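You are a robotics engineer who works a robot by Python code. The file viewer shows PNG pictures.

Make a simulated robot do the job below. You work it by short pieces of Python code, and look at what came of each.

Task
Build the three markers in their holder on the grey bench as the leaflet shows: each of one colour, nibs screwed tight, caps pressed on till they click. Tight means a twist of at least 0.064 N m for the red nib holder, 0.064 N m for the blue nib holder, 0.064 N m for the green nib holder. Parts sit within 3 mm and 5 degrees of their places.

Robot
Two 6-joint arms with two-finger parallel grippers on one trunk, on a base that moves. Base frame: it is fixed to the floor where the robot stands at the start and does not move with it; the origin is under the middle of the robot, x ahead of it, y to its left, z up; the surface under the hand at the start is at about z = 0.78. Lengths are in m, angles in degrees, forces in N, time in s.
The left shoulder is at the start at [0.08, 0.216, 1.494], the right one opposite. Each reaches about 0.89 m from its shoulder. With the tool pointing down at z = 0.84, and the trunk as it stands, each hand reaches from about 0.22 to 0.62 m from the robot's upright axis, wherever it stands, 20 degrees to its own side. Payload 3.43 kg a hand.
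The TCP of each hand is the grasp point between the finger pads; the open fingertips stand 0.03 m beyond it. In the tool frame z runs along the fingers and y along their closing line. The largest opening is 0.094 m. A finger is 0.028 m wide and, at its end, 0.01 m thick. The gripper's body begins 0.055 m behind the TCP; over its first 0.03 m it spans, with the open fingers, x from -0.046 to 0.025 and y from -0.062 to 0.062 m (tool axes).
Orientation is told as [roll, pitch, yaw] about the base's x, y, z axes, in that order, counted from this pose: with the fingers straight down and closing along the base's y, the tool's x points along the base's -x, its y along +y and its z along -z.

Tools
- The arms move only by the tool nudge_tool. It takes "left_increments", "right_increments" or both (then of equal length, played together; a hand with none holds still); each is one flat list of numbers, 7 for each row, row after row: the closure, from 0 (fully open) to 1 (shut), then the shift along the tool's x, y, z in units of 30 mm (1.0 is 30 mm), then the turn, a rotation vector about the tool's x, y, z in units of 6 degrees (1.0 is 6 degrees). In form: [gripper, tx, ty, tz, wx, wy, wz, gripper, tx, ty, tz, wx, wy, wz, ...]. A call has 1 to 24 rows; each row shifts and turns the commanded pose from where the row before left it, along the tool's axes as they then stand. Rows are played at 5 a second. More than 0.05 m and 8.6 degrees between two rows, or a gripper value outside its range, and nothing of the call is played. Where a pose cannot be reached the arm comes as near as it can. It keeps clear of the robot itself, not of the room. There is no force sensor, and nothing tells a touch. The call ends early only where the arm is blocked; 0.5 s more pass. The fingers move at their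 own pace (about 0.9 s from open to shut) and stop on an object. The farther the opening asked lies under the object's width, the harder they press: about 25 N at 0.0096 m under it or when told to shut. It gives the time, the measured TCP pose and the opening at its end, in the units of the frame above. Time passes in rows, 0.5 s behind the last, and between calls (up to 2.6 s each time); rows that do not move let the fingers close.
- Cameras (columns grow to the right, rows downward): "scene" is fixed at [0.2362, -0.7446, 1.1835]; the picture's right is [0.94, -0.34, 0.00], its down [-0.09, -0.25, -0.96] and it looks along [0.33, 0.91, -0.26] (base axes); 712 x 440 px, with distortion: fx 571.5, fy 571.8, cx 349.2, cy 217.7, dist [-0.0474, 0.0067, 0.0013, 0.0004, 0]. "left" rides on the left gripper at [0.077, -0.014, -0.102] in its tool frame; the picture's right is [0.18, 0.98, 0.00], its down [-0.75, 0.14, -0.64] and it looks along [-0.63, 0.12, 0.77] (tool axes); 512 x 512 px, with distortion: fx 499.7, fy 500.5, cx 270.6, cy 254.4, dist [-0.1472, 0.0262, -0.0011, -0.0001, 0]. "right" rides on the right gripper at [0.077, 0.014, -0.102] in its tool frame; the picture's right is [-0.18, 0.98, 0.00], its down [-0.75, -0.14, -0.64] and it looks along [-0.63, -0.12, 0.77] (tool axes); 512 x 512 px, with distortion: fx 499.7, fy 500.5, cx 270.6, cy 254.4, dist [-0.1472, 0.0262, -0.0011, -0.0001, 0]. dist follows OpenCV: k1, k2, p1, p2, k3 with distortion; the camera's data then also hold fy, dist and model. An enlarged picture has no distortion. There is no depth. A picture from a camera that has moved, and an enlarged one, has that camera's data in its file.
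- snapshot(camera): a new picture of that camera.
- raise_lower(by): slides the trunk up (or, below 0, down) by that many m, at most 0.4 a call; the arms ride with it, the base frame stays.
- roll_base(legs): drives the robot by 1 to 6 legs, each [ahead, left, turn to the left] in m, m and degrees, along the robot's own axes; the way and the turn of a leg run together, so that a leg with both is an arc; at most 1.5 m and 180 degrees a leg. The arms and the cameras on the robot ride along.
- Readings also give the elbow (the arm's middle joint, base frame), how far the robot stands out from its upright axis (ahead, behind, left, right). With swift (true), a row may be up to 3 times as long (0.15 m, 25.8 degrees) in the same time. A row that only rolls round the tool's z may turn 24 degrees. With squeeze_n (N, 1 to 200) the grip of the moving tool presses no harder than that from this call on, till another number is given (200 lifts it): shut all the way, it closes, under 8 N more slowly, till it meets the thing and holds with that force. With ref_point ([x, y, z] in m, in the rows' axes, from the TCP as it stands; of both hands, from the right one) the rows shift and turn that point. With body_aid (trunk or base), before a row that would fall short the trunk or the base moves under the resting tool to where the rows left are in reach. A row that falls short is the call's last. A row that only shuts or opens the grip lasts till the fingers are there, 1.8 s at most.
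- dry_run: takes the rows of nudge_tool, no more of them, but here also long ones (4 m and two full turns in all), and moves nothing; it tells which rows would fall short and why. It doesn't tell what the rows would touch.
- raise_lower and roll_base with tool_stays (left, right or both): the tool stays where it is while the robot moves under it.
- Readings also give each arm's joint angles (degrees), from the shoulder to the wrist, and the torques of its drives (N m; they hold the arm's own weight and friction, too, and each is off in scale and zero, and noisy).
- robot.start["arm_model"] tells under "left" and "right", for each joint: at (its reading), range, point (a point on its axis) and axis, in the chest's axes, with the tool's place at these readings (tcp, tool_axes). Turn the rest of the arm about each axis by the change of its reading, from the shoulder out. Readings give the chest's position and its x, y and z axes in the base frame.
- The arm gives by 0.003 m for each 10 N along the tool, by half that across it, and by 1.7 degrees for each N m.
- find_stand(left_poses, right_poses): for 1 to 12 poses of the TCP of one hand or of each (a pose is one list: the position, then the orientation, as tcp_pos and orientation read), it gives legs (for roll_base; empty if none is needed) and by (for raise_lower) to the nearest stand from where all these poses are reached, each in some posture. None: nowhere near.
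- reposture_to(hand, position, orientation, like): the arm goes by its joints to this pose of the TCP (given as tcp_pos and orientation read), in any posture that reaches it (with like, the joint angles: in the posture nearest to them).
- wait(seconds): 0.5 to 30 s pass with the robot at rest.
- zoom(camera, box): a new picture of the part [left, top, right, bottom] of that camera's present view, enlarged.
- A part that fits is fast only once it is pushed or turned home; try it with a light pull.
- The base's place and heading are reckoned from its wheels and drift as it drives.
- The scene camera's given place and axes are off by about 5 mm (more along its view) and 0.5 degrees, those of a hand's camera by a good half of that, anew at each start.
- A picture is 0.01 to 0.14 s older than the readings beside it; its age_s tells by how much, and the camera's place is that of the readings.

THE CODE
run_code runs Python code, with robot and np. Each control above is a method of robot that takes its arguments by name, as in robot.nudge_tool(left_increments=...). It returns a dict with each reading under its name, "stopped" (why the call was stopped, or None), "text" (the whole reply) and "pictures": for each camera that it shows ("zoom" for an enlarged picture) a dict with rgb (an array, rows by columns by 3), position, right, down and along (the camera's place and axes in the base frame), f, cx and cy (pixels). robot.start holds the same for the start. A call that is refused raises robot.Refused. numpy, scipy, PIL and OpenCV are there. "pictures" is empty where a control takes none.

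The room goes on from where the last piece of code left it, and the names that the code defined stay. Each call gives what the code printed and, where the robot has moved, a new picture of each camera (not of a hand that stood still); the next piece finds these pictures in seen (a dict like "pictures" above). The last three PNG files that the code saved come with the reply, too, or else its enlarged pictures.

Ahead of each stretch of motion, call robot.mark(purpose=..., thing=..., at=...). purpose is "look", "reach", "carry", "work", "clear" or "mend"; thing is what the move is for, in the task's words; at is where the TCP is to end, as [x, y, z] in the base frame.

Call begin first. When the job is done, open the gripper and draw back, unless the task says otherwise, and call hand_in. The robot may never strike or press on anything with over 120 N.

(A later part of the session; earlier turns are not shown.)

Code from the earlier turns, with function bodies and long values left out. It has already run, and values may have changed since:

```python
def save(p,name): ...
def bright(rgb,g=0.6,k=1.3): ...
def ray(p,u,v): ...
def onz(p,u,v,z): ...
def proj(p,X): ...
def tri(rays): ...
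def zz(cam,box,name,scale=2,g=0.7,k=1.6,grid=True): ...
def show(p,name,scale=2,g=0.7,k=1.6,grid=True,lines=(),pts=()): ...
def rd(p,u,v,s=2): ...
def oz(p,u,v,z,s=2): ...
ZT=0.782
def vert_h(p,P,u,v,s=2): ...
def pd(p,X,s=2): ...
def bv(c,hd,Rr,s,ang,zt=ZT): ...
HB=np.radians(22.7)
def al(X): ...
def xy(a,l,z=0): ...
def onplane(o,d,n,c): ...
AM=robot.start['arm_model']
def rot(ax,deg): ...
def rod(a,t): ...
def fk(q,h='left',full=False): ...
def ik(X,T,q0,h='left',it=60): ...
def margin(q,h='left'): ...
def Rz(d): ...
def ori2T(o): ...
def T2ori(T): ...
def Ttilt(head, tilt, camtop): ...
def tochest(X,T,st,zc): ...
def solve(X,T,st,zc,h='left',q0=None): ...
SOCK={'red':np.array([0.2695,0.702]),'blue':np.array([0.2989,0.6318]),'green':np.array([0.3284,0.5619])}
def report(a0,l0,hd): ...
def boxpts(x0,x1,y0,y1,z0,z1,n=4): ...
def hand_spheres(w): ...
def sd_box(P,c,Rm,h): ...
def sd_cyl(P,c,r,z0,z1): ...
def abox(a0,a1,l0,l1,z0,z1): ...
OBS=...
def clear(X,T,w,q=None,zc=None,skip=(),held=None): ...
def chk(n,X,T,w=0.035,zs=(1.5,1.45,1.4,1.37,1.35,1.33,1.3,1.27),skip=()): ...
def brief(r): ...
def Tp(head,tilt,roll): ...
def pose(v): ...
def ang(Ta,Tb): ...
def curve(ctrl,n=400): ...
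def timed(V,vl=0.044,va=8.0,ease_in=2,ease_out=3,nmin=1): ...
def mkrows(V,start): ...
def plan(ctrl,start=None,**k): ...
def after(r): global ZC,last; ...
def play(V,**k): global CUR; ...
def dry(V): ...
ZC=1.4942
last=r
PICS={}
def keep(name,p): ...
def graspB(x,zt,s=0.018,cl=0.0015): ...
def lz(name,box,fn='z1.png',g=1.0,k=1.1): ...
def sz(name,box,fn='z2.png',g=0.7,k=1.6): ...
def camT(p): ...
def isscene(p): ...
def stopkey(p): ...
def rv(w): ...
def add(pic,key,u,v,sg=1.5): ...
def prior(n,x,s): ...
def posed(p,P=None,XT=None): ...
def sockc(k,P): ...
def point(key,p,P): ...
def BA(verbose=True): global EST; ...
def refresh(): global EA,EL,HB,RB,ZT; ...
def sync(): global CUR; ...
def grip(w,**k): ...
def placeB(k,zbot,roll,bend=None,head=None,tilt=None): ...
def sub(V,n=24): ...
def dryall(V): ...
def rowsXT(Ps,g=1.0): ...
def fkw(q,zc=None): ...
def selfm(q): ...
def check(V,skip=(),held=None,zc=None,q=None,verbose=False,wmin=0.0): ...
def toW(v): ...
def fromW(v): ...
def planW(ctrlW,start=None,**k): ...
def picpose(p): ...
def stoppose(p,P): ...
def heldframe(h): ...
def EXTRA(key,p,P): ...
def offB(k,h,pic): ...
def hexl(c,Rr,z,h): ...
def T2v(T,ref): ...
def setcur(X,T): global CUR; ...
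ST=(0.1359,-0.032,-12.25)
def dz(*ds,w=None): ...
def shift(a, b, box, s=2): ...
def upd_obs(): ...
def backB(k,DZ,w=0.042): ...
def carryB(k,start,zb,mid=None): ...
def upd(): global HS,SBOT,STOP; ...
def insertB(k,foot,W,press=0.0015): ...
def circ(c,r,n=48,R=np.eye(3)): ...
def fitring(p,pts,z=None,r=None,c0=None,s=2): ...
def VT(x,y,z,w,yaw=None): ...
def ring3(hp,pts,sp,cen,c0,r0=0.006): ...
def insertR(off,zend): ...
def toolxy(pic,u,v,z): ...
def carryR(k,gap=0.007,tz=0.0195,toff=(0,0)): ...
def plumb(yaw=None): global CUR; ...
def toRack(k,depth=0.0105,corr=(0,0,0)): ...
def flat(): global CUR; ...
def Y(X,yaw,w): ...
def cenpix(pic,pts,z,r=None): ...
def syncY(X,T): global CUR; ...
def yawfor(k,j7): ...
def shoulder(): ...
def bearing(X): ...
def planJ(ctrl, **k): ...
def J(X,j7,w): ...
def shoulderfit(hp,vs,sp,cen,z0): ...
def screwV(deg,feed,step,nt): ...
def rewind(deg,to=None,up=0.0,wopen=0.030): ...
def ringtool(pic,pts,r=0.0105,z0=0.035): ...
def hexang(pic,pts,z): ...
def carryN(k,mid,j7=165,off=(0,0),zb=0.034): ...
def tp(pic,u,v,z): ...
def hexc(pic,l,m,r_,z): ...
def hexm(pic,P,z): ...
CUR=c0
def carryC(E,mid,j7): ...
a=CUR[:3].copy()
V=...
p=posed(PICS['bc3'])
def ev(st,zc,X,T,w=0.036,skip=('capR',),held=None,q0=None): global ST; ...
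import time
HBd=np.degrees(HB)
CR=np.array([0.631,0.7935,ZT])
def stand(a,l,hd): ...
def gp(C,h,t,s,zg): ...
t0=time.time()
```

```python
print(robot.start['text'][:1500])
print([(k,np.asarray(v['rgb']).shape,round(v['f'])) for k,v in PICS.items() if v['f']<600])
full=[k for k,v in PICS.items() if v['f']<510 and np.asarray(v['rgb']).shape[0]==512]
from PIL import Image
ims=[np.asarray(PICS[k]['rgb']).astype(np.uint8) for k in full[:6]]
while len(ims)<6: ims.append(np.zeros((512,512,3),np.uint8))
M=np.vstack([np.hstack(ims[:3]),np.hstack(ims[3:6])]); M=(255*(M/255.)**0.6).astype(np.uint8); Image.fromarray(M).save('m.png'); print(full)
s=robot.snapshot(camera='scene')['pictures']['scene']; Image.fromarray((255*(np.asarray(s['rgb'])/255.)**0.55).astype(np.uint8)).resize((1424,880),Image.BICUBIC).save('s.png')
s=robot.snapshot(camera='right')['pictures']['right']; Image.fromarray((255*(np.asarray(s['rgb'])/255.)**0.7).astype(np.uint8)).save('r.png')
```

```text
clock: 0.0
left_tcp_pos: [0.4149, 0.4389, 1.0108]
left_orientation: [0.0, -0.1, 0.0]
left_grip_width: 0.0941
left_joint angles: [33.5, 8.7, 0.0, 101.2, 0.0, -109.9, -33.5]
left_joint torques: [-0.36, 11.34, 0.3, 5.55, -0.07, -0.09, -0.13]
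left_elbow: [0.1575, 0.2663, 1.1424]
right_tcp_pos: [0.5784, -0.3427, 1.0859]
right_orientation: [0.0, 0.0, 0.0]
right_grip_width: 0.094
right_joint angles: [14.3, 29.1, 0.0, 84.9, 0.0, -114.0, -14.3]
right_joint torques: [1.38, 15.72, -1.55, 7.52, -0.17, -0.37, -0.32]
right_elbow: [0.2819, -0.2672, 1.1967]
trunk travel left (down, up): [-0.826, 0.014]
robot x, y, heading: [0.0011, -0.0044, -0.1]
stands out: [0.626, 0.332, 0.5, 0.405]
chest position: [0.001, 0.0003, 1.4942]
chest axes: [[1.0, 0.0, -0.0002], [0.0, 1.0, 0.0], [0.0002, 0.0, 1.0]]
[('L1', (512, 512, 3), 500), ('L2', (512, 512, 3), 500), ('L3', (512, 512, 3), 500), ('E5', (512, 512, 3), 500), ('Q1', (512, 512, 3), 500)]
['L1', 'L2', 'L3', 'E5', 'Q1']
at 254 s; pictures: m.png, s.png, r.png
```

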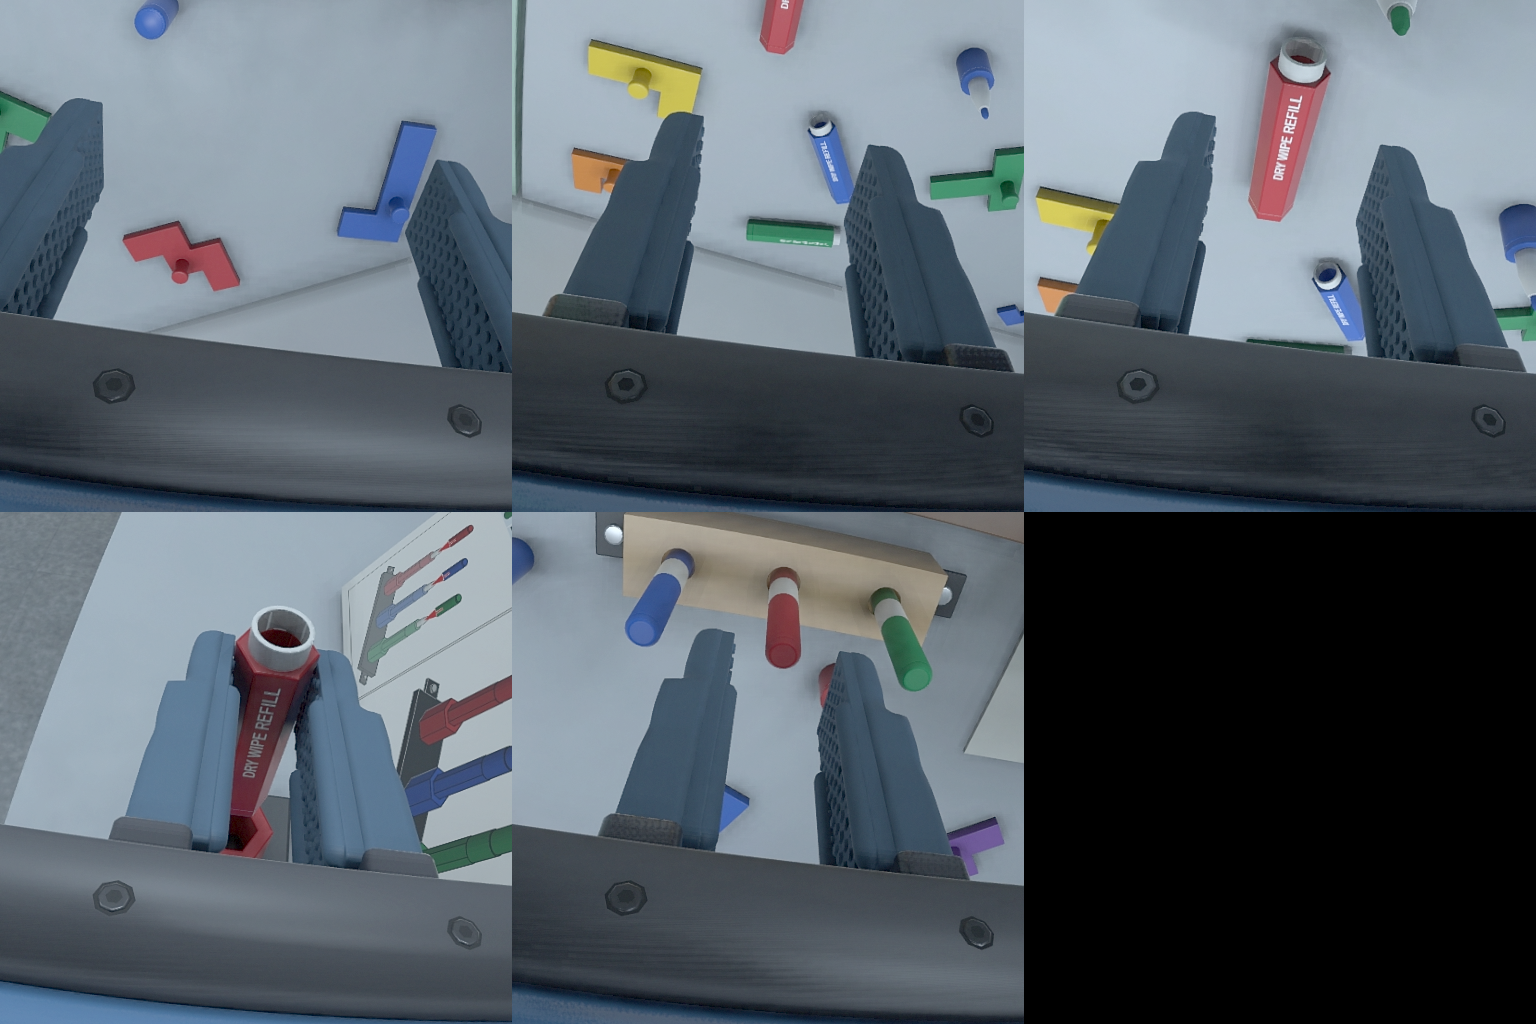

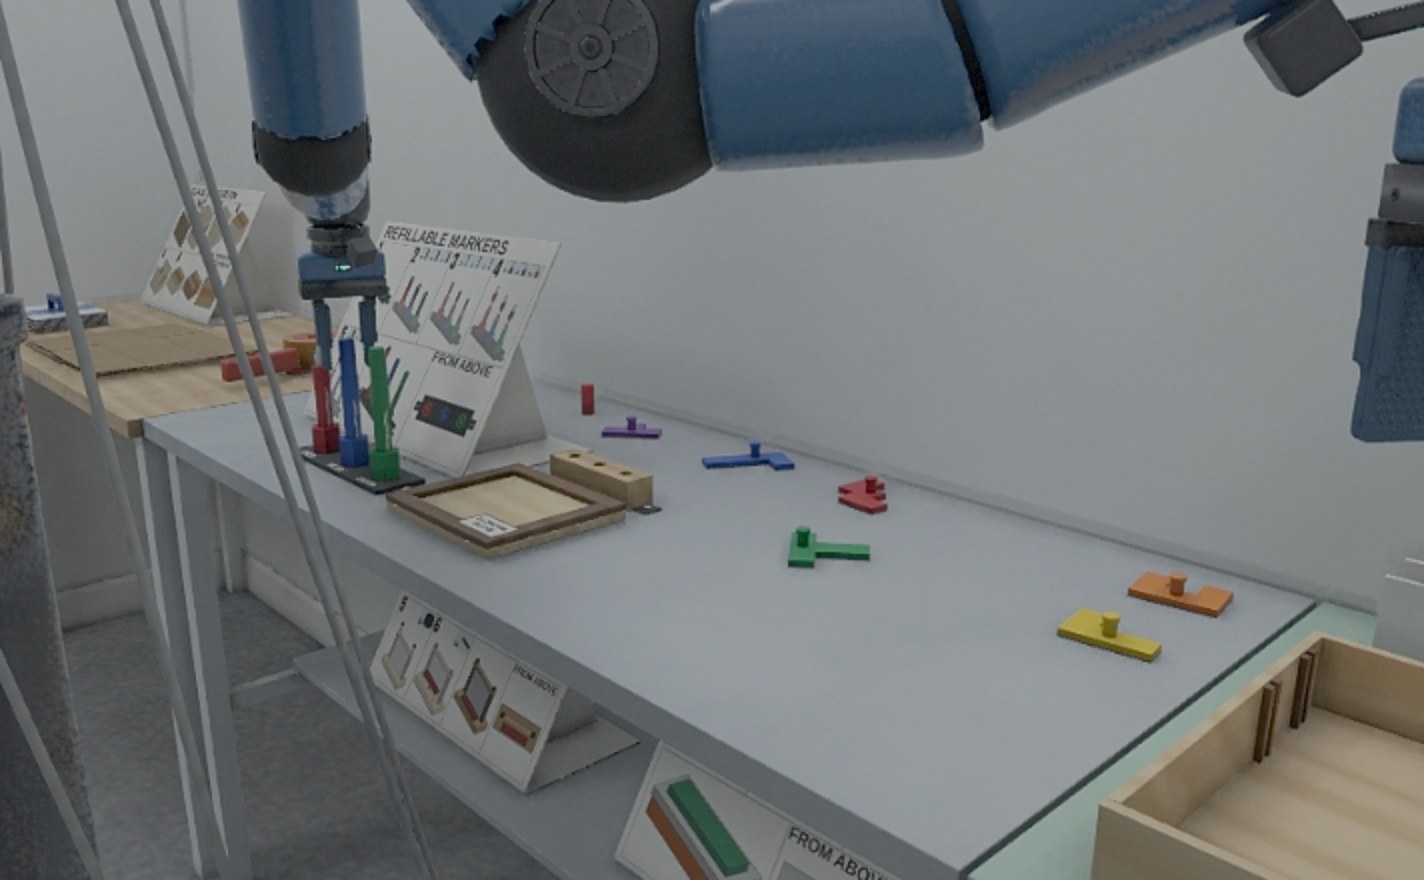

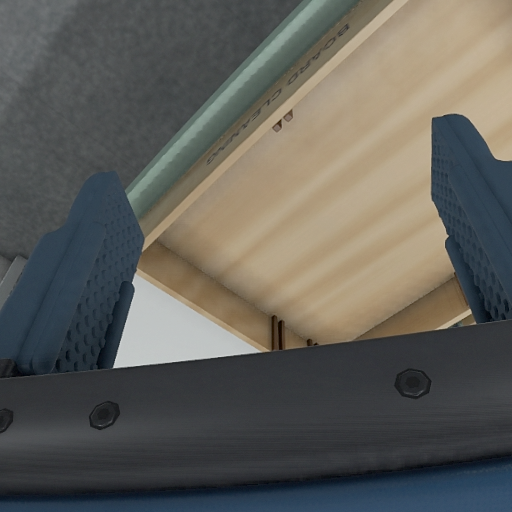

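```python
def fullpic(name):
    q=dict(PICS['L1']); p=posed(PICS[name])
    for k in ('position','right','down','along'): q[k]=p[k]
    return q
def rf(X): return (Rz(-ST[2])@(np.array(X)-[ST[0],ST[1],0]))[:2].round(3)
views={'t1':[(157,210),(125,222),(103,240),(95,265),(100,295),(113,318)],'w1':[(0,153),(35,151),(66,157)],'af1':[(155,208),(125,218),(104,238),(97,262),(103,292),(113,310)],'ai1':[(0,147),(20,138),(52,134)]}
for z in (0.15,0.25,0.35):
    print(z)
    for n,P in views.items():
        q=fullpic(n); print('  ',n,[tuple(rf(onz(q,u,v,z))) for u,v in P])
Sp=posed(robot.snapshot(camera='scene')['pictures']['scene'])
for z in (0.3,0.35,0.4,0.45): print(z,[al(oz(Sp,u,v,z)).round(3) for u,v in [(292,660),(450,780),(590,878)]])
print('top',[al(oz(Sp,u,v,ZT)).round(3) for u,v in [(146,421),(500,618),(960,872)]])
```

```text
0.15
   t1 [(np.float64(-0.178), np.float64(0.126)), (np.float64(-0.252), np.float64(0.089)), (np.float64(-0.308), np.float64(0.034)), (np.float64(-0.339), np.float64(-0.044)), (np.float64(-0.341), np.float64(-0.144)), (np.float64(-0.319), np.float64(-0.226))]
   w1 [(np.float64(-0.261), np.float64(0.092)), (np.float64(-0.196), np.float64(0.13)), (np.float64(-0.136), np.float64(0.147))]
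   af1 [(np.float64(-0.182), np.float64(0.096)), (np.float64(-0.252), np.float64(0.071)), (np.float64(-0.311), np.float64(0.017)), (np.float64(-0.344), np.float64(-0.054)), (np.float64(-0.352), np.float64(-0.152)), (np.float64(-0.34), np.float64(-0.215))]
   ai1 [(np.float64(-0.268), np.float64(0.064)), (np.float64(-0.231), np.float64(0.101)), (np.float64(-0.172), np.float64(0.134))]
0.25
   t1 [(np.float64(-0.156), np.float64(0.198)), (np.float64(-0.221), np.float64(0.165)), (np.float64(-0.271), np.float64(0.116)), (np.float64(-0.298), np.float64(0.047)), (np.float64(-0.3), np.float64(-0.042)), (np.float64(-0.281), np.float64(-0.115))]
   w1 [(np.float64(-0.232), np.float64(0.168)), (np.float64(-0.175), np.float64(0.202)), (np.float64(-0.122), np.float64(0.217))]
   af1 [(np.float64(-0.153), np.float64(0.164)), (np.float64(-0.216), np.float64(0.142)), (np.float64(-0.268), np.float64(0.094)), (np.float64(-0.297), np.float64(0.031)), (np.float64(-0.304), np.float64(-0.056)), (np.float64(-0.294), np.float64(-0.112))]
   ai1 [(np.float64(-0.233), np.float64(0.137)), (np.float64(-0.2), np.float64(0.169)), (np.float64(-0.148), np.float64(0.199))]
0.35
   t1 [(np.float64(-0.133), np.float64(0.269)), (np.float64(-0.19), np.float64(0.24)), (np.float64(-0.234), np.float64(0.198)), (np.float64(-0.257), np.float64(0.138)), (np.float64(-0.259), np.float64(0.06)), (np.float64(-0.242), np.float64(-0.003))]
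   w1 [(np.float64(-0.203), np.float64(0.244)), (np.float64(-0.154), np.float64(0.274)), (np.float64(-0.107), np.float64(0.287))]
   af1 [(np.float64(-0.125), np.float64(0.232)), (np.float64(-0.179), np.float64(0.212)), (np.float64(-0.225), np.float64(0.17)), (np.float64(-0.25), np.float64(0.116)), (np.float64(-0.256), np.float64(0.04)), (np.float64(-0.247), np.float64(-0.009))]
   ai1 [(np.float64(-0.197), np.float64(0.209)), (np.float64(-0.169), np.float64(0.237)), (np.float64(-0.124), np.float64(0.263))]
0.3 [array([0.621, 0.99 , 0.3  ]), array([0.63 , 0.487, 0.3  ]), array([0.645, 0.185, 0.3  ])]
0.35 [array([0.582, 0.89 , 0.35 ]), array([0.591, 0.416, 0.35 ]), array([0.605, 0.131, 0.35 ])]
0.4 [array([0.543, 0.79 , 0.4  ]), array([0.552, 0.344, 0.4  ]), array([0.565, 0.076, 0.4  ])]
0.45 [array([0.505, 0.69 , 0.45 ]), array([0.513, 0.273, 0.45 ]), array([0.525, 0.022, 0.45 ])]
top [array([0.404, 0.876, 0.781]), array([ 0.413, -0.014,  0.781]), array([ 0.416, -0.474,  0.781])]
at 254 s; pictures: none, as the robot has not moved
```

```python
print('column tangent',[rf(np.r_[oz(Sp,u,v,z)[:2],0]) for u,v,z in [(25,330,1.1),(25,330,1.09),(65,650,0.85),(65,650,0.87),(97,878,0.7),(97,878,0.68)]])
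t0=time.time(); res=[]
for a0 in (0.19,0.215):
  for l0 in (0.06,0.11,0.16):
    for hd in (-35,):
      st=stand(a0,l0,hd)
      for zc in (1.5,1.46,1.42,1.38):
        for t in (0,8,16):
            X,T=gp(CR,5,t,0.0,0.040); o=ev(st,zc,X,T,0.04)
            if not o: continue
            pl=None
            for h2 in ((60,) if t==0 else (0,30,60,90)):
                X2,T2=gp(np.r_[SOCK['red'],0.8955],h2,t,0,0.040); o2=ev(st,zc,X2,T2,0.02,skip=('mred',)); o3=ev(st,zc,X2+[0,0,0.05],T2,0.02,skip=('mred',))
                if o2 and o3 and (pl is None or o2[1][0][1]>pl[1]): pl=(h2,round(o2[1][0][1],3),o2[0].round(0),o3[0].round(0))
            print(a0,l0,hd,zc,t,o[0].round(0),[(k,round(v,3)) for k,v in o[1] if k!='table'][:2],'| place',pl)
print(time.time()-t0)
```

```text
column tangent [array([ 0.034, -0.165]), array([ 0.008, -0.105]), array([-0.069,  0.057]), array([-0.05 ,  0.013]), array([-0.057,  0.02 ]), array([-0.07 ,  0.049])]
0.19 0.06 -35 1.42 16 [ 68.  38.   0.  33.   9. -57. -32.] [('leaflet', -0.017), ('wall', 0.035)] | place (90, 0.047, array([ 99.,  -4.,   0., 115.,  -7., -96.,  24.]), array([  99.,   -2.,    0.,  121.,   -7., -105.,   23.]))
0.19 0.06 -35 1.38 8 [ 67.  40.   0.  38.   4. -71. -28.] [('leaflet', -0.017), ('wall', 0.027)] | place None
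0.19 0.06 -35 1.38 16 [ 68.  33.   0.  49.   8. -68. -30.] [('leaflet', -0.035), ('wall', 0.035)] | place (90, 0.047, array([  99.,   -2.,    0.,  120.,   -7., -103.,   23.]), array([  99.,    1.,    0.,  126.,   -7., -113.,   22.]))
0.19 0.11 -35 1.46 16 [ 63.  36.   0.  28.   8. -50. -28.] [('leaflet', -0.007), ('wall', 0.035)] | place (90, 0.047, array([ 95., -12.,   0., 115.,  -8., -89.,  29.]), array([ 95., -11.,   0., 123.,  -8., -98.,  28.]))
0.19 0.11 -35 1.42 8 [ 62.  37.   0.  36.   3. -66. -23.] [('leaflet', -0.008), ('wall', 0.027)] | place None
0.19 0.11 -35 1.42 16 [ 63.  30.   0.  47.   7. -63. -26.] [('leaflet', -0.031), ('wall', 0.035)] | place (90, 0.047, array([ 95., -11.,   0., 121.,  -8., -96.,  28.]), array([  95.,   -9.,    0.,  128.,   -8., -106.,   27.]))
0.19 0.11 -35 1.38 0 [ 61.  41.   0.  37.  -0. -78. -21.] [('leaflet', -0.009), ('wall', 0.018)] | place None
0.19 0.11 -35 1.38 8 [ 62.  33.   0.  51.   3. -76. -23.] [('leaflet', -0.033), ('wall', 0.027)] | place None
0.19 0.11 -35 1.38 16 [ 63.  27.   0.  59.   7. -72. -24.] [('leaflet', -0.038), ('wall', 0.035)] | place (60, 0.037, array([ 101.,  -10.,    0.,  128.,    2., -102.,   -5.]), array([ 101.,   -6.,    0.,  134.,    2., -112.,   -5.]))
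0.19 0.16 -35 1.46 8 [ 57.  37.   0.  28.   3. -57. -18.] [('leaflet', 0.011), ('wall', 0.027)] | place None
0.19 0.16 -35 1.46 16 [ 58.  29.   0.  42.   6. -55. -21.] [('leaflet', -0.02), ('wall', 0.035)] | place None
0.19 0.16 -35 1.42 0 [ 56.  39.   0.  32.  -0. -71. -16.] [('leaflet', 0.009), ('wall', 0.018)] | place None
0.19 0.16 -35 1.42 8 [ 57.  31.   0.  47.   2. -70. -18.] [('leaflet', -0.021), ('wall', 0.027)] | place None
0.19 0.16 -35 1.42 16 [ 58.  25.   0.  56.   5. -65. -20.] [('leaflet', -0.039), ('wall', 0.035)] | place None
0.19 0.16 -35 1.38 0 [ 56.  35.   0.  48.  -0. -83. -16.] [('leaflet', -0.024), ('wall', 0.018)] | place None
0.19 0.16 -35 1.38 8 [ 57.  28.   0.  59.   2. -79. -17.] [('leaflet', -0.043), ('wall', 0.027)] | place None
0.19 0.16 -35 1.38 16 [ 58.  23.   0.  66.   5. -74. -19.] [('leaflet', -0.04), ('wall', 0.035)] | place None
0.215 0.06 -35 1.46 16 [ 69.  39.   0.  22.  10. -48. -35.] [('leaflet', 0.0), ('wall', 0.035)] | place (90, 0.047, array([103.,  -7.,   0., 110.,  -6., -88.,  21.]), array([103.,  -5.,   0., 118.,  -6., -97.,  20.]))
0.215 0.06 -35 1.42 8 [ 68.  38.   0.  34.   4. -65. -29.] [('leaflet', -0.002), ('wall', 0.027)] | place None
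0.215 0.06 -35 1.42 16 [ 69.  31.   0.  45.   9. -63. -32.] [('leaflet', -0.026), ('wall', 0.035)] | place (90, 0.047, array([103.,  -6.,   0., 116.,  -6., -96.,  20.]), array([ 103.,   -3.,    0.,  123.,   -6., -105.,   19.]))
0.215 0.06 -35 1.38 0 [ 67.  41.   0.  36.  -0. -77. -27.] [('leaflet', -0.005), ('wall', 0.018)] | place None
0.215 0.06 -35 1.38 8 [ 68.  34.   0.  49.   4. -76. -29.] [('leaflet', -0.028), ('wall', 0.027)] | place None
0.215 0.06 -35 1.38 16 [ 69.  28.   0.  57.   8. -72. -31.] [('leaflet', -0.035), ('wall', 0.035)] | place (90, 0.047, array([ 103.,   -4.,    0.,  122.,   -6., -103.,   19.]), array([ 103.,   -0.,    0.,  128.,   -6., -113.,   18.]))
0.215 0.11 -35 1.46 8 [ 63.  36.   0.  29.   4. -58. -25.] [('leaflet', 0.011), ('wall', 0.027)] | place (90, 0.049, array([102., -10.,   0., 114.,  -3., -97.,  23.]), array([ 102.,   -8.,    0.,  122.,   -3., -106.,   22.]))
0.215 0.11 -35 1.46 16 [ 65.  28.   0.  42.   8. -56. -28.] [('leaflet', -0.018), ('wall', 0.035)] | place None
0.215 0.11 -35 1.42 0 [ 62.  38.   0.  34.  -0. -72. -22.] [('leaflet', 0.008), ('wall', 0.018)] | place None
0.215 0.11 -35 1.42 8 [ 63.  30.   0.  48.   3. -71. -24.] [('leaflet', -0.019), ('wall', 0.027)] | place None
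0.215 0.11 -35 1.42 16 [ 65.  25.   0.  56.   7. -66. -27.] [('leaflet', -0.035), ('wall', 0.035)] | place None
0.215 0.11 -35 1.38 0 [ 62.  34.   0.  49.  -0. -83. -22.] [('leaflet', -0.025), ('wall', 0.018)] | place None
0.215 0.11 -35 1.38 8 [ 63.  28.   0.  59.   3. -80. -24.] [('leaflet', -0.04), ('wall', 0.027)] | place None
0.215 0.11 -35 1.38 16 [ 65.  23.   0.  66.   7. -74. -26.] [('leaflet', -0.035), ('wall', 0.035)] | place None
0.215 0.16 -35 1.5 16 [ 59.  29.   0.  33.   7. -47. -23.] [('leaflet', -0.004), ('wall', 0.035)] | place None
0.215 0.16 -35 1.46 0 [ 57.  39.   0.  25.  -0. -64. -17.] [('wall', 0.018), ('leaflet', 0.029)] | place None
0.215 0.16 -35 1.46 8 [ 58.  29.   0.  43.   3. -64. -19.] [('leaflet', -0.005), ('wall', 0.027)] | place None
0.215 0.16 -35 1.46 16 [ 59.  23.   0.  52.   6. -59. -22.] [('leaflet', -0.027), ('wall', 0.035)] | place None
0.215 0.16 -35 1.42 0 [ 57.  32.   0.  46.  -0. -78. -17.] [('leaflet', -0.009), ('wall', 0.018)] | place None
0.215 0.16 -35 1.42 8 [ 58.  25.   0.  56.   3. -74. -19.] [('leaflet', -0.03), ('wall', 0.027)] | place None
0.215 0.16 -35 1.42 16 [ 59.  20.   0.  63.   6. -68. -21.] [('leaflet', -0.043), ('wall', 0.035)] | place None
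0.215 0.16 -35 1.38 0 [ 57.  29.   0.  58.  -0. -87. -17.] [('leaflet', -0.036), ('wall', 0.018)] | place None
0.215 0.16 -35 1.38 8 [ 58.  24.   0.  66.   3. -82. -18.] [('leaflet', -0.049), ('wall', 0.027)] | place None
0.215 0.16 -35 1.38 16 [ 59.  19.   0.  72.   5. -76. -20.] [('leaflet', -0.038), ('wall', 0.035)] | place None
9.170418977737427
at 254 s; pictures: none, as the robot has not moved
```

```python
from PIL import ImageDraw
sp=robot.snapshot(camera='scene')['pictures']['scene']; Sp=posed(sp)
im=Image.fromarray((255*(np.asarray(sp['rgb'])/255.)**0.55).astype(np.uint8)).resize((1424,880),Image.BICUBIC); D=ImageDraw.Draw(im)
def circ(P,r,col):
    c=pd(Sp,P)[0]; d=P-Sp['position']; e=np.cross(d,[0,0,1.]); e/=np.linalg.norm(e); f=np.cross(e,d); f/=np.linalg.norm(f)
    pts=[tuple(pd(Sp,P+r*(np.cos(a)*e+np.sin(a)*f))[0]) for a in np.linspace(0,2*np.pi,30)]; D.line(pts,fill=col)
for h in ('right','left'):
    q=np.array(last[h+'_joint angles']); _,_,Jp,_=fk(q,h,True); Jp=Jp@Rz(ST[2]).T+[ST[0],ST[1],ZC]
    for t,rr in zip(np.linspace(0,1,10),np.linspace(0.052,0.04,10)):
        P=Jp[3]+(Jp[5]-Jp[3])*t
        if pd(Sp,P)[0][0]<1500: circ(P,rr,(255,255,0))
    if h=='right': print(Jp.round(3), [pd(Sp,p_).round(0) for p_ in Jp[3:6]])
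o=OBS['leaflet']; cs=[o[1]+o[2]@(o[3]*[sx,sy,1]) for sx,sy in [(1,1),(1,-1),(-1,-1),(-1,1),(1,1)]]
print([al(c).round(3) for c in cs[:4]]); D.line([tuple(pd(Sp,c)[0]) for c in cs],fill=(255,0,0))
im.save('s.png')
```

```text
[[ 0.168 -0.26   1.605]
 [ 0.168 -0.26   1.503]
 [ 0.215 -0.283  1.408]
 [ 0.355 -0.353  1.205]
 [ 0.451 -0.402  1.213]
 [ 0.627 -0.49   1.301]
 [ 0.627 -0.49   1.231]] [array([[621.,  59.]]), array([[948.,  33.]]), array([[1635., -271.]])]
[array([0.729, 0.752, 1.046]), array([0.729, 0.324, 1.046]), array([0.58 , 0.324, 0.789]), array([0.58 , 0.752, 0.789])]
at 254 s; pictures: s.png
```

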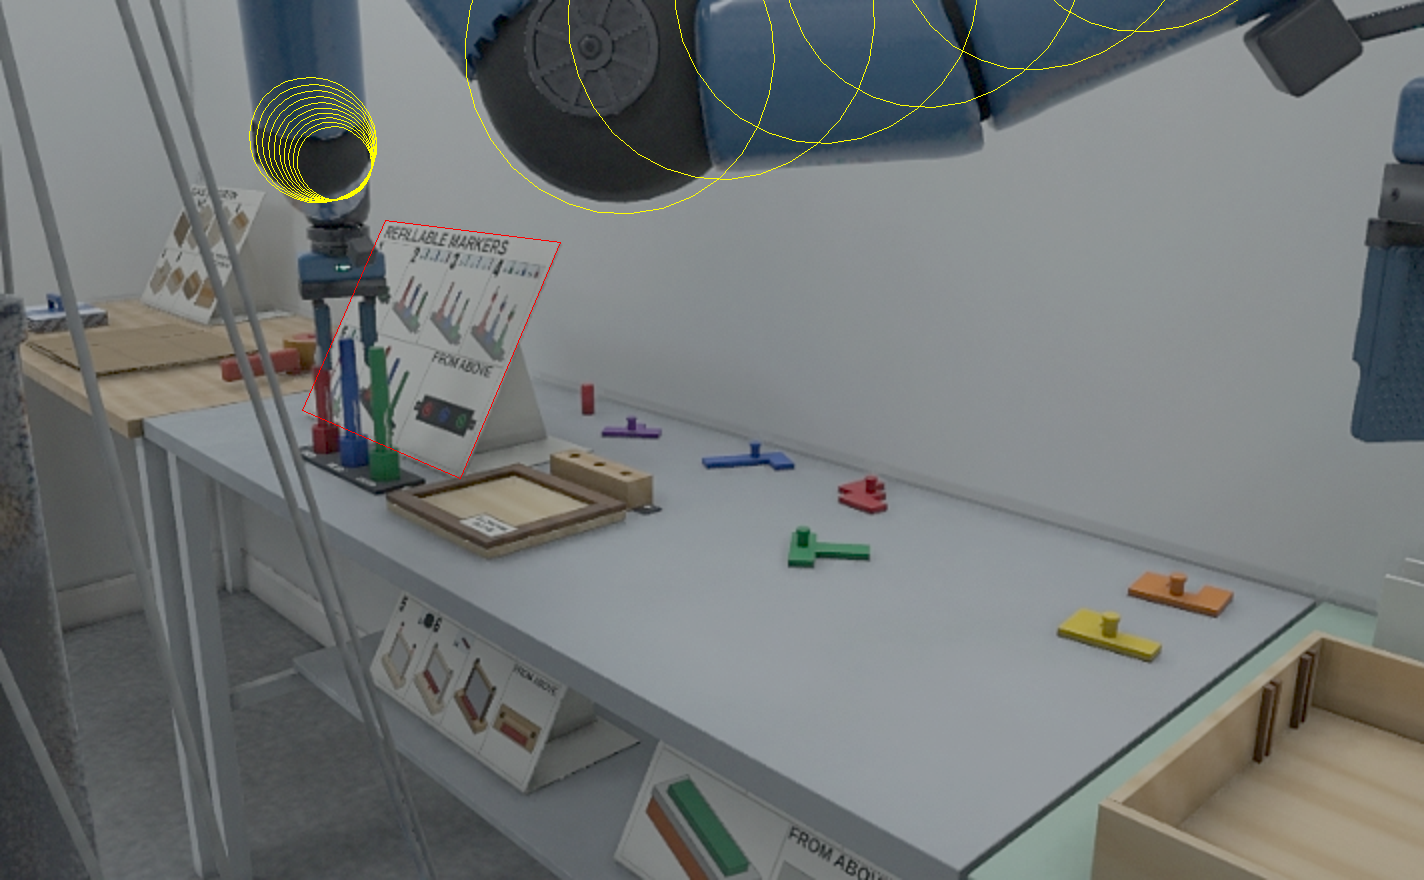

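```python
def clear(X,T,w,q=None,zc=None,skip=(),held=None):
    P,r,nf=hand_spheres(w); P=P@T.T+X
    if held is not None:
        P=np.r_[P,held[0]@T.T+X]; r=np.r_[r,np.full(len(held[0]),held[1])]
    if q is not None:
        _,_,J,_=fk(q,'left',True); J=J@Rz(ST[2]).T+[ST[0],ST[1],zc]
        t=np.linspace(0,1,10)[:,None]; t2=np.linspace(0,1,20)[:,None]
        P=np.r_[P,J[3]+(J[4]-J[3])*t,J[4]+(J[5]-J[4])*t2,J[1]+(J[3]-J[1])*t]; r=np.r_[r,np.linspace(0.052,0.044,10),np.linspace(0.041,0.036,20),np.full(10,0.055)]
    out={}
    for k,o in OBS.items():
        if k in skip: continue
        out[k]=float(((sd_box(P,*o[1:]) if o[0]=='b' else sd_cyl(P,*o[1:]))-r).min())
    return sorted(out.items(),key=lambda a:a[1])
def sh_of(st): return al(np.array(st[:2])+(Rz(st[2])@[0.0796,0.2156,0])[:2])
def stand_sh(a,l,hd):
    o=(Rz(hd)@[0.0796,0.2156,0])[:2]; return stand(a-o[0],l-o[1],hd)
t0=time.time()
for sa in (0.40,0.42,0.44,0.46):
  for sl in (0.22,0.26,0.30,0.38):
    st=stand_sh(sa,sl,-35); out=[]
    for zc in (1.504,1.49,1.475,1.46,1.445,1.43,1.415):
        X,T=gp(CR,5,0,0.0,0.044); o=ev(st,zc,X,T,0.04)
        if o and o[0][3]>=15: out=(zc,o[0].round(0),round(dict(o[1])['leaflet'],3)); break
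    d=np.array([0.518-sa,0.536-sl]); print(sa,sl,al(st[:2]).round(3),out,'sock r %.3f bearing %.0f'%(np.linalg.norm(d),np.degrees(np.arctan2(d[1],d[0]))))
print(time.time()-t0)
```

```text
0.4 0.22 [0.211 0.089] (1.415, array([ 64.,  42.,   0.,  28.,  -0., -70., -24.]), 0.005) sock r 0.337 bearing 70
0.4 0.26 [0.211 0.129] (1.445, array([ 60.,  41.,   0.,  24.,  -0., -65., -20.]), 0.018) sock r 0.300 bearing 67
0.4 0.3 [0.211 0.169] (1.46, array([ 56.,  37.,   0.,  28.,  -0., -66., -16.]), 0.015) sock r 0.264 bearing 63
0.4 0.38 [0.211 0.249] (1.49, array([ 48.,  36.,   0.,  25.,  -0., -61.,  -8.]), 0.025) sock r 0.196 bearing 53
0.42 0.22 [0.231 0.089] (1.445, array([ 65.,  42.,   0.,  23.,  -0., -65., -25.]), 0.022) sock r 0.331 bearing 73
0.42 0.26 [0.231 0.129] (1.46, array([ 61.,  36.,   0.,  30.,  -0., -67., -21.]), 0.015) sock r 0.293 bearing 70
0.42 0.3 [0.231 0.169] (1.49, array([ 57.,  39.,   0.,  18.,  -0., -57., -17.]), 0.037) sock r 0.256 bearing 67
0.42 0.38 [0.231 0.249] (1.504, array([ 48.,  31.,   0.,  31.,  -0., -62.,  -8.]), 0.023) sock r 0.184 bearing 58
0.44 0.22 [0.251 0.089] (1.46, array([ 66.,  37.,   0.,  29.,  -0., -66., -26.]), 0.019) sock r 0.325 bearing 76
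0.44 0.26 [0.251 0.129] (1.49, array([ 62.,  38.,   0.,  22.,  -0., -59., -22.]), 0.035) sock r 0.287 bearing 74
0.44 0.3 [0.251 0.169] (1.504, array([ 58.,  34.,   0.,  26.,  -0., -60., -18.]), 0.032) sock r 0.249 bearing 72
0.44 0.38 [0.251 0.249] (1.504, array([ 49.,  25.,   0.,  42.,  -0., -67.,  -9.]), 0.01) sock r 0.174 bearing 63
0.46 0.22 [0.271 0.089] (1.49, array([ 67.,  40.,   0.,  16.,  -0., -56., -27.]), 0.045) sock r 0.321 bearing 80
0.46 0.26 [0.271 0.129] (1.504, array([ 63.,  33.,   0.,  27.,  -0., -60., -23.]), 0.034) sock r 0.282 bearing 78
0.46 0.3 [0.271 0.169] (1.504, array([ 59.,  27.,   0.,  39.,  -0., -65., -19.]), 0.017) sock r 0.243 bearing 76
0.46 0.38 [0.271 0.249] (1.504, array([ 49.,  20.,   0.,  50.,  -0., -70.,  -9.]), 0.002) sock r 0.166 bearing 70
6.135491371154785
at 254 s; pictures: none, as the robot has not moved
```

```python
def B(a,l,z): return xy(a,l,z)
YW=HBd
STG=B(0.73,0.205,0.935)
c=[Y(CUR[:3]+[0,0,0.03],CUR[3],0.040),Y(CUR[:3]+[0.004,-0.006,0.068],CUR[3],0.042),Y(B(0.56,0.27,1.0),55,0.044),Y(STG,YW,0.044)]
V1=plan(c,vl=0.044,va=8.4,ease_in=2,ease_out=3); q1=check(V1,verbose=True); dryall(V1)
ST0=ST; ST1=stand_sh(0.407,0.262,-34.95); print('new stand',al(ST1[:2]),ST1)
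d=Rz(-ST0[2])@[ST1[0]-ST0[0],ST1[1]-ST0[1],0]; print('leg',d)
try:
    q=q1
    for s in np.linspace(0,1,5):
        ST=tuple(np.array(ST0)+(np.array(ST1)-ST0)*s); q=check(V1[-1:],q=q)
    ST=ST1
    c0=V1[-1]
    V2=plan([Y(B(0.875,0.225,0.92),YW,0.044),Y(B(0.878,0.40,0.895),YW,0.044),Y(B(0.885,0.488,0.882),YW,0.044)],start=c0,vl=0.04)
    q=check(V2,q=q,verbose=True)
    for by in (0,0.03,0.053):
        v=V2[-1].copy(); v[:2]=CR[:2]; v[2]-=by; check(np.array([v]),q=q,zc=ZC-by,skip=('table',))
    for z in (0.93,0.98,1.0): check(np.array([Y(np.r_[SOCK['red'],z],93,0.02)]),q=[102,-8,0,110,0,-100,0],skip=('mred',))
finally: ST=ST0
```

```text
[ 0.299  0.627  0.949 93.165  0.     0.     0.039] [ 97.  18.   0.  76.  -0. -94.   8.] mblue 0.006
[ 0.3    0.625  0.977 93.165  0.     0.     0.041] [ 97.  18.   0.  81.  -0. -99.   8.] mblue 0.01
[ 0.317  0.601  0.999 88.032  0.     0.     0.042] [  95.   14.    0.   90.   -0. -104.    5.] mblue 0.027
[ 0.34   0.568  1.002 80.158  0.     0.     0.043] [  91.   10.    0.   97.   -0. -106.    1.] mgreen 0.03
[ 0.363  0.536  1.001 72.283  0.     0.     0.043] [  87.    6.    0.  102.   -0. -108.   -2.] mgreen 0.029
[ 0.39   0.511  0.997 64.408  0.     0.     0.043] [  82.    3.    0.  104.   -0. -107.   -5.] mgreen 0.04
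[ 0.423  0.494  0.99  56.533  0.     0.     0.044] [  76.    3.    0.  103.   -0. -106.   -7.] mgreen 0.071
[ 0.458  0.482  0.98  48.658  0.     0.     0.044] [  70.    4.    0.  100.   -0. -104.  -10.] leaflet 0.061
[ 0.497  0.475  0.968 40.833  0.     0.     0.044] [  65.    6.    0.   96.   -0. -101.  -12.] leaflet 0.043
[ 0.536  0.471  0.955 33.343  0.     0.     0.044] [ 60.   9.   0.  89.  -0. -98. -15.] leaflet 0.027
[ 0.565  0.47   0.945 27.942  0.     0.     0.044] [ 58.  13.   0.  83.  -0. -95. -17.] leaflet 0.043
[ 0.585  0.471  0.938 24.431  0.     0.     0.044] [ 56.  15.   0.  78.  -0. -93. -19.] leaflet 0.053
[ 0.594  0.471  0.935 22.7    0.     0.     0.044] [ 55.  16.   0.  76.  -0. -92. -20.] leaflet 0.057
rows 13 ikerr 0.0000 margins [ 10.  69.  43. 164.   7. 152.] self 16.3 dq 9 qend [ 55.  16.   0.  76.  -0. -92. -20.] [('mblue', 0.006), ('leaflet', 0.027), ('mgreen', 0.029), ('mred', 0.044)]
   DRY: every row is in reach
new stand [0.2182 0.1309] (np.float64(0.1508325171283617), np.float64(0.20496705481383376), np.float64(-12.250000000000004))
leg [-0.0357  0.2347  0.    ]
rows 1 ikerr 0.0000 margins [ 52.  82.  71. 164.  23. 152.] self 29.8 dq 0 qend [ 55.  16.   0.  76.  -0. -92. -20.] [('leaflet', 0.057), ('leafback', 0.083), ('rack', 0.091), ('table', 0.124)]
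rows 1 ikerr 0.0000 margins [ 58.  75.  62. 164.  20. 158.] self 22.8 dq 9 qend [ 49.   9.   0.  85.  -0. -95. -14.] [('leaflet', 0.057), ('leafback', 0.083), ('rack', 0.091), ('table', 0.124)]
rows 1 ikerr 0.0000 margins [ 65.  70.  54. 164.  19. 164.] self 17.5 dq 7 qend [ 42.   4.   0.  93.  -0. -96.  -8.] [('leaflet', 0.057), ('leafback', 0.083), ('rack', 0.091), ('table', 0.124)]
rows 1 ikerr 0.0000 margins [ 73.  65.  49. 164.  18. 171.] self 14.5 dq 8 qend [ 34.  -1.   0.  98.  -0. -97.   1.] [('leaflet', 0.057), ('leafback', 0.083), ('rack', 0.091), ('table', 0.124)]
rows 1 ikerr 0.0000 margins [ 82.  61.  46. 164.  18. 162.] self 17.5 dq 9 qend [ 25.  -5.   0. 101.  -0. -97.  10.] [('leaflet', 0.057), ('leafback', 0.083), ('rack', 0.091), ('table', 0.124)]
[ 0.606  0.478  0.934 22.7    0.     0.     0.044] [ 26.  -3.   0.  99.  -0. -97.   9.] leaflet 0.055
[ 0.628  0.493  0.931 22.7    0.     0.     0.044] [ 27.   1.   0.  94.  -0. -96.   8.] leaflet 0.05
[ 0.658  0.518  0.926 22.7    0.     0.     0.044] [ 30.   7.   0.  86.  -0. -94.   5.] leaflet 0.06
[ 0.682  0.549  0.92  22.7    0.     0.     0.044] [ 32.  13.   0.  78.  -0. -91.   2.] leaflet 0.07
[ 0.694  0.586  0.914 22.7    0.     0.     0.044] [ 36.  17.   0.  70.  -0. -88.  -1.] wall 0.045
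[ 0.689  0.625  0.908 22.7    0.     0.     0.044] [ 41.  20.   0.  66.  -0. -85.  -6.] wall 0.036
[ 0.674  0.662  0.902 22.7    0.     0.     0.044] [ 46.  21.   0.  62.  -0. -84. -11.] wall 0.035
[ 0.66   0.699  0.896 22.7    0.     0.     0.044] [ 50.  24.   0.  57.  -0. -81. -15.] wall 0.033
[ 0.647  0.736  0.891 22.7    0.     0.     0.044] [ 54.  27.   0.  51.  -0. -78. -19.] wall 0.031
[ 0.637  0.764  0.886 22.7    0.     0.     0.044] [ 57.  31.   0.  44.  -0. -75. -22.] wall 0.029
[ 0.631  0.782  0.883 22.7    0.     0.     0.044] [ 59.  34.   0.  37.  -0. -72. -24.] capR 0.027
[ 0.628  0.792  0.882 22.7    0.     0.     0.044] [ 60.  36.   0.  33.  -0. -70. -25.] wall 0.027
rows 12 ikerr 0.0000 margins [ 47.  63.  31. 164.  18. 147.] self 18.7 dq 8 qend [ 60.  36.   0.  33.  -0. -70. -25.] [('wall', 0.027), ('capR', 0.027), ('leaflet', 0.038), ('purpleknob', 0.053)]
rows 1 ikerr 0.0000 margins [ 47.  86.  29. 164.  47. 147.] self 51.1 dq 3 qend [ 60.  38.   0.  31.  -0. -68. -25.] [('wall', 0.024), ('capR', 0.028), ('leaflet', 0.058), ('purple', 0.073)]
rows 1 ikerr 0.0000 margins [ 47.  86.  29. 164.  47. 147.] self 51.1 dq 3 qend [ 60.  38.   0.  31.  -0. -68. -25.] [('capR', 0.011), ('wall', 0.024), ('leaflet', 0.034), ('purple', 0.05)]
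rows 1 ikerr 0.0000 margins [ 47.  86.  29. 164.  47. 147.] self 51.1 dq 3 qend [ 60.  38.   0.  31.  -0. -68. -25.] [('capR', 0.011), ('leaflet', 0.013), ('wall', 0.024), ('purple', 0.04)]
rows 1 ikerr 0.0000 margins [  4.  56.  42. 164.  19. 170.] self 3.9 dq 5 qend [103. -10.   0. 105.  -0. -96.   2.] [('mblue', 0.045), ('sockred', 0.08), ('leaflet', 0.088), ('sockblue', 0.089)]
rows 1 ikerr 0.0000 margins [  4.  57.  33. 164.  10. 170.] self 4.5 dq 5 qend [ 103.   -9.    0.  114.   -0. -105.    2.] [('mblue', 0.046), ('leaflet', 0.113), ('mgreen', 0.12), ('leafback', 0.127)]
rows 1 ikerr 0.0000 margins [  4.  58.  30. 164.   6. 170.] self 5.0 dq 9 qend [ 103.   -8.    0.  117.   -0. -109.    2.] [('mblue', 0.053), ('mgreen', 0.123), ('leaflet', 0.123), ('leafback', 0.133)]
at 254 s; pictures: scene
```

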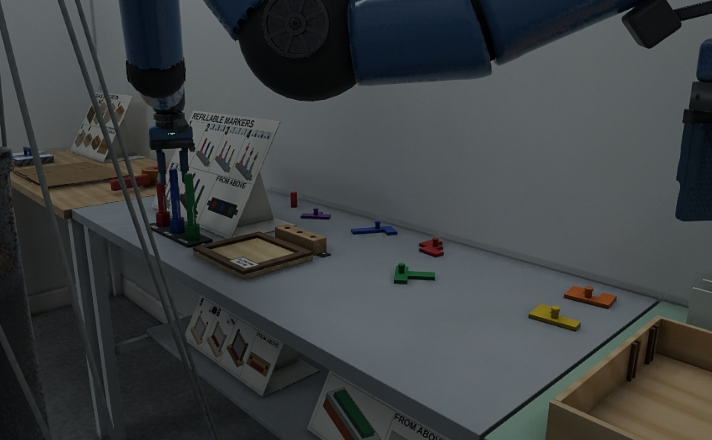

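```python
for z in (0.0,0.1,0.3):
    print(z,[al(onz(fullpic('t1'),u,v,z)).round(2) for u,v in [(0,226),(50,270),(105,322)]],[al(onz(fullpic('af1'),u,v,z)).round(2) for u,v in [(0,235),(100,322)]])
print('floor seen free t1',[al(onz(fullpic('t1'),u,v,0)).round(2) for u,v in [(0,45),(0,200),(90,200)]], 'w1',[al(onz(fullpic('w1'),u,v,0)).round(2) for u,v in [(0,0),(15,0),(0,120),(55,120)]],'az1',[al(onz(fullpic('az1'),u,v,0)).round(2) for u,v in [(465,0),(511,0),(511,360),(445,360)]])
try:
    ST=ST1
    for zh in (0.876,0.872,0.868,0.865,0.863):
        v=np.array(Y(np.r_[CR[:2],ZT+0.048],YW,0.044)); print(zh); check(np.array([v]),q=[60,38,0,31,0,-68,-25],zc=ZC-(zh-ZT-0.048),skip=('table','capR'))
finally: ST=ST0
```

```text
0.0 [array([-0.45,  0.24,  0.  ]), array([-0.45,  0.05,  0.  ]), array([-0.46, -0.19,  0.  ])] [array([-0.48,  0.23,  0.  ]), array([-0.51, -0.16,  0.  ])]
0.1 [array([-0.35,  0.27,  0.1 ]), array([-0.35,  0.1 ,  0.1 ]), array([-0.36, -0.12,  0.1 ])] [array([-0.38,  0.25,  0.1 ]), array([-0.4, -0.1,  0.1])]
0.3 [array([-0.16,  0.32,  0.3 ]), array([-0.15,  0.19,  0.3 ]), array([-0.16,  0.02,  0.3 ])] [array([-0.18,  0.29,  0.3 ]), array([-0.2 ,  0.01,  0.3 ])]
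floor seen free t1 [array([-0.08,  0.56,  0.  ]), array([-0.38,  0.29,  0.  ]), array([-0.18,  0.17,  0.  ])] w1 [array([-0.01,  0.4 ,  0.  ]), array([0.02, 0.39, 0.  ]), array([-0.11,  0.15,  0.  ]), array([0.01, 0.14, 0.  ])] az1 [array([0.15, 0.67, 0.  ]), array([0.05, 0.68, 0.  ]), array([-0.11,  1.89,  0.  ]), array([0.13, 1.84, 0.  ])]
0.876
rows 1 ikerr 0.0000 margins [ 47.  85.  24. 164.  49. 147.] self 52.8 dq 5 qend [ 60.  39.   0.  26.  -0. -66. -25.] [('leaflet', 0.021), ('wall', 0.024), ('purple', 0.04), ('purpleknob', 0.063)]
0.872
rows 1 ikerr 0.0000 margins [ 47.  83.  20. 164.  52. 147.] self 54.4 dq 9 qend [ 60.  41.   0.  22.  -0. -63. -25.] [('wall', 0.024), ('leaflet', 0.027), ('purple', 0.04), ('purpleknob', 0.063)]
0.868
rows 1 ikerr 0.0000 margins [ 47.  79.  11. 164.  57. 147.] self 58.7 dq 18 qend [ 60.  45.   0.  13.  -0. -58. -25.] [('wall', 0.024), ('purple', 0.04), ('leaflet', 0.041), ('purpleknob', 0.063)]
0.865
rows 1 ikerr 0.0041 margins [ 47.  80.  12. 164.  57. 147.] self 57.8 dq 17 qend [ 60.  44.   0.  14.  -0. -58. -25.] [('wall', 0.024), ('leaflet', 0.04), ('purple', 0.04), ('purpleknob', 0.063)]
0.863
rows 1 ikerr 0.0087 margins [ 47.  81.  14. 164.  56. 147.] self 56.7 dq 15 qend [ 60.  43.   0.  16.  -0. -59. -25.] [('wall', 0.024), ('leaflet', 0.038), ('purple', 0.04), ('purpleknob', 0.063)]
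at 254 s; pictures: none, as the robot has not moved
```

```python
c=[Y(CUR[:3]+[0,0,0.03],CUR[3],0.040),Y(CUR[:3]+[0.004,-0.006,0.068],CUR[3],0.042),Y(B(0.56,0.215,1.0),55,0.044),Y(B(0.735,0.20,0.935),YW,0.044)]
V1=plan(c,vl=0.044,va=8.4,ease_in=2,ease_out=3); q1=check(V1); dryall(V1)
robot.mark(purpose='reach',thing='red cap',at=[0.631,0.7935,0.829])
r=play(V1,squeeze_n=25)
sz('bd2',[200,90,380,260],'z2.png')
```

```text
rows 13 ikerr 0.0000 margins [ 10.  65.  39. 164.   7. 153.] self 12.6 dq 9 qend [ 54.  17.   0.  75.  -0. -92. -19.] [('mblue', 0.006), ('mgreen', 0.03), ('mred', 0.044), ('leaflet', 0.045)]
   DRY: every row is in reach
t 256.6 stopped None tcp [0.6015, 0.4631, 0.9358] d(mm) [ 0.6 -5.   0.8] drot [ 0.1 -0.1 -0.5] w 0.044 
   q [53.5, 16.3, 0.0, 75.8, 0.1, -92.0, -19.2] tq [-0.32, 13.16, 0.47, 6.37, -0.05, -0.04, -0.04] zc 1.5027
at 257 s; pictures: scene, left, z2.png
```

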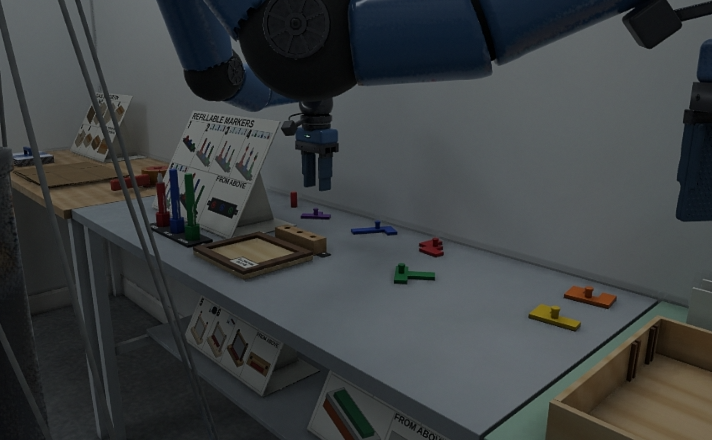

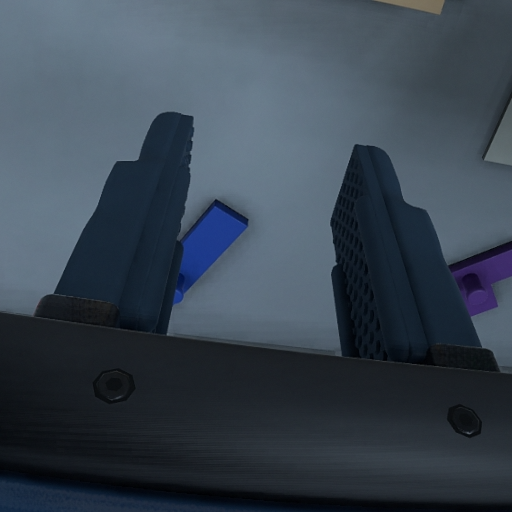

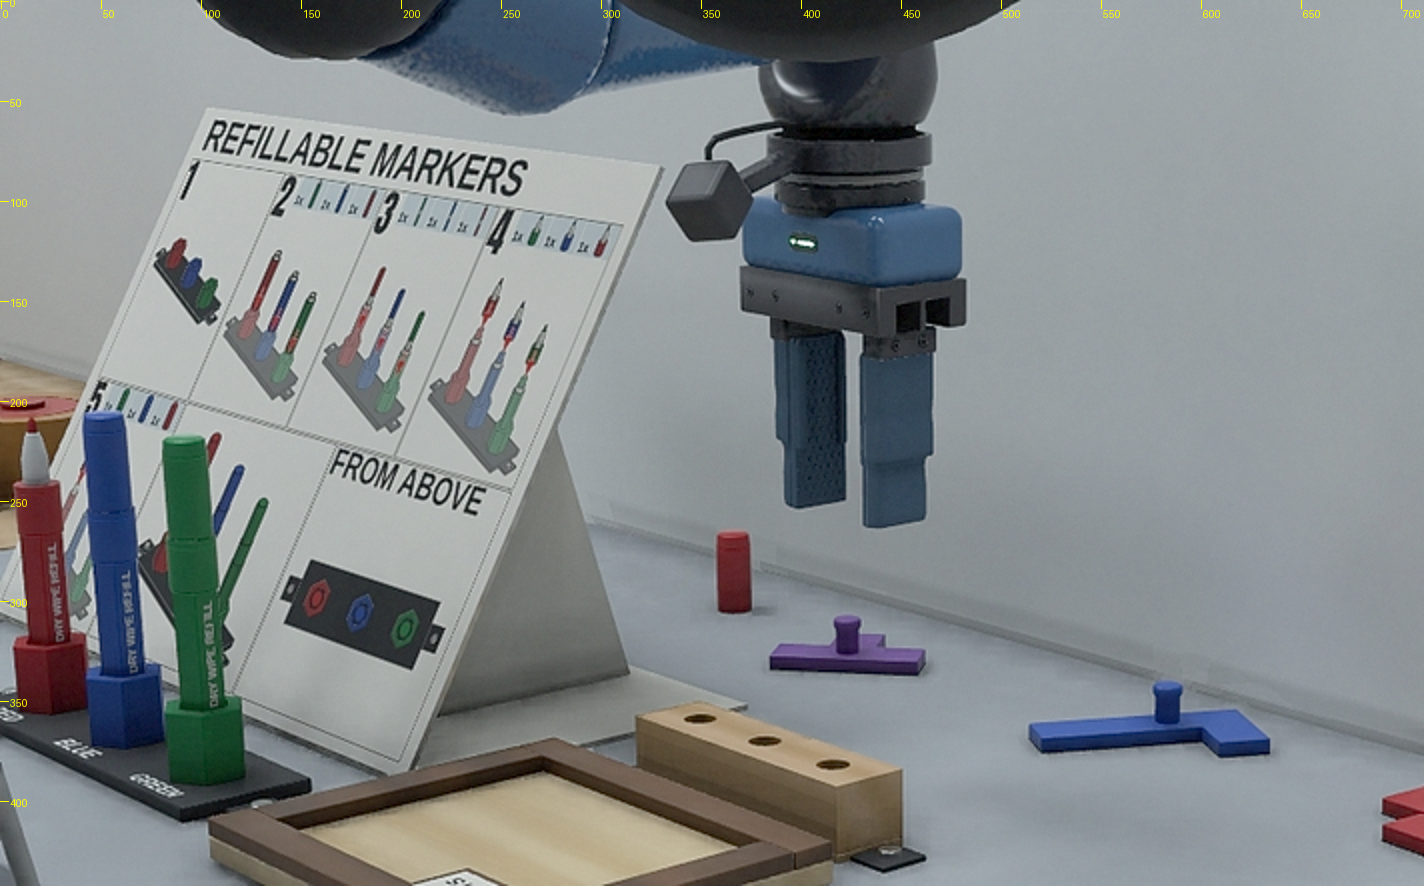

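```python
keep('be1',robot.snapshot(camera='left')['pictures']['left'])
r=robot.roll_base(legs=[[-0.0357,0.2347,0.0]],tool_stays='left')
print(r['text']); after(r)
keep('bf1',robot.snapshot(camera='left')['pictures']['left']); sz('bf2',[200,90,380,260],'z2.png')
print(shift('bd2','bf2',(740,260,970,530)))
```

```text
clock: 262.2
left_tcp_pos: [0.602, 0.4638, 0.9356]
left_orientation: [0.0, -0.1, 22.3]
left_grip_width: 0.044
left_joint angles: [23.2, -3.7, 0.0, 100.5, 0.0, -96.6, 11.2]
left_joint torques: [-0.81, 6.75, 0.08, 6.24, -0.17, -0.16, -0.08]
left_elbow: [0.2873, 0.3995, 1.139]
right_tcp_pos: [0.6435, -0.2516, 1.097]
right_orientation: [0.0, -0.1, -12.1]
right_grip_width: 0.094
right_joint angles: [14.4, 29.2, 0.0, 85.0, 0.0, -114.2, -14.4]
right_joint torques: [1.18, 15.36, -1.48, 7.53, -0.23, -0.31, -0.26]
right_elbow: [0.3728, -0.1171, 1.2052]
trunk travel left (down, up): [-0.835, 0.005]
robot x, y, heading: [0.1485, 0.2091, -12.0]
stands out: [0.626, 0.394, 0.4, 0.406]
chest position: [0.1498, 0.2063, 1.5042]
chest axes: [[0.9778, -0.2095, -0.0002], [0.2095, 0.9778, 0.0006], [0.0, -0.0006, 1.0]]
t 262.2 stopped None tcp [0.602, 0.4638, 0.9356] d(mm) [ 1.1 -4.3  0.6] drot [ 0.  -0.1 -0.4] w 0.044 
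   q [23.2, -3.7, 0.0, 100.5, 0.0, -96.6, 11.2] tq [-0.81, 6.75, 0.08, 6.24, -0.17, -0.16, -0.08] zc 1.5042
[-3.23 -1.67  0.98]
at 262 s; pictures: scene, right, z2.png
```

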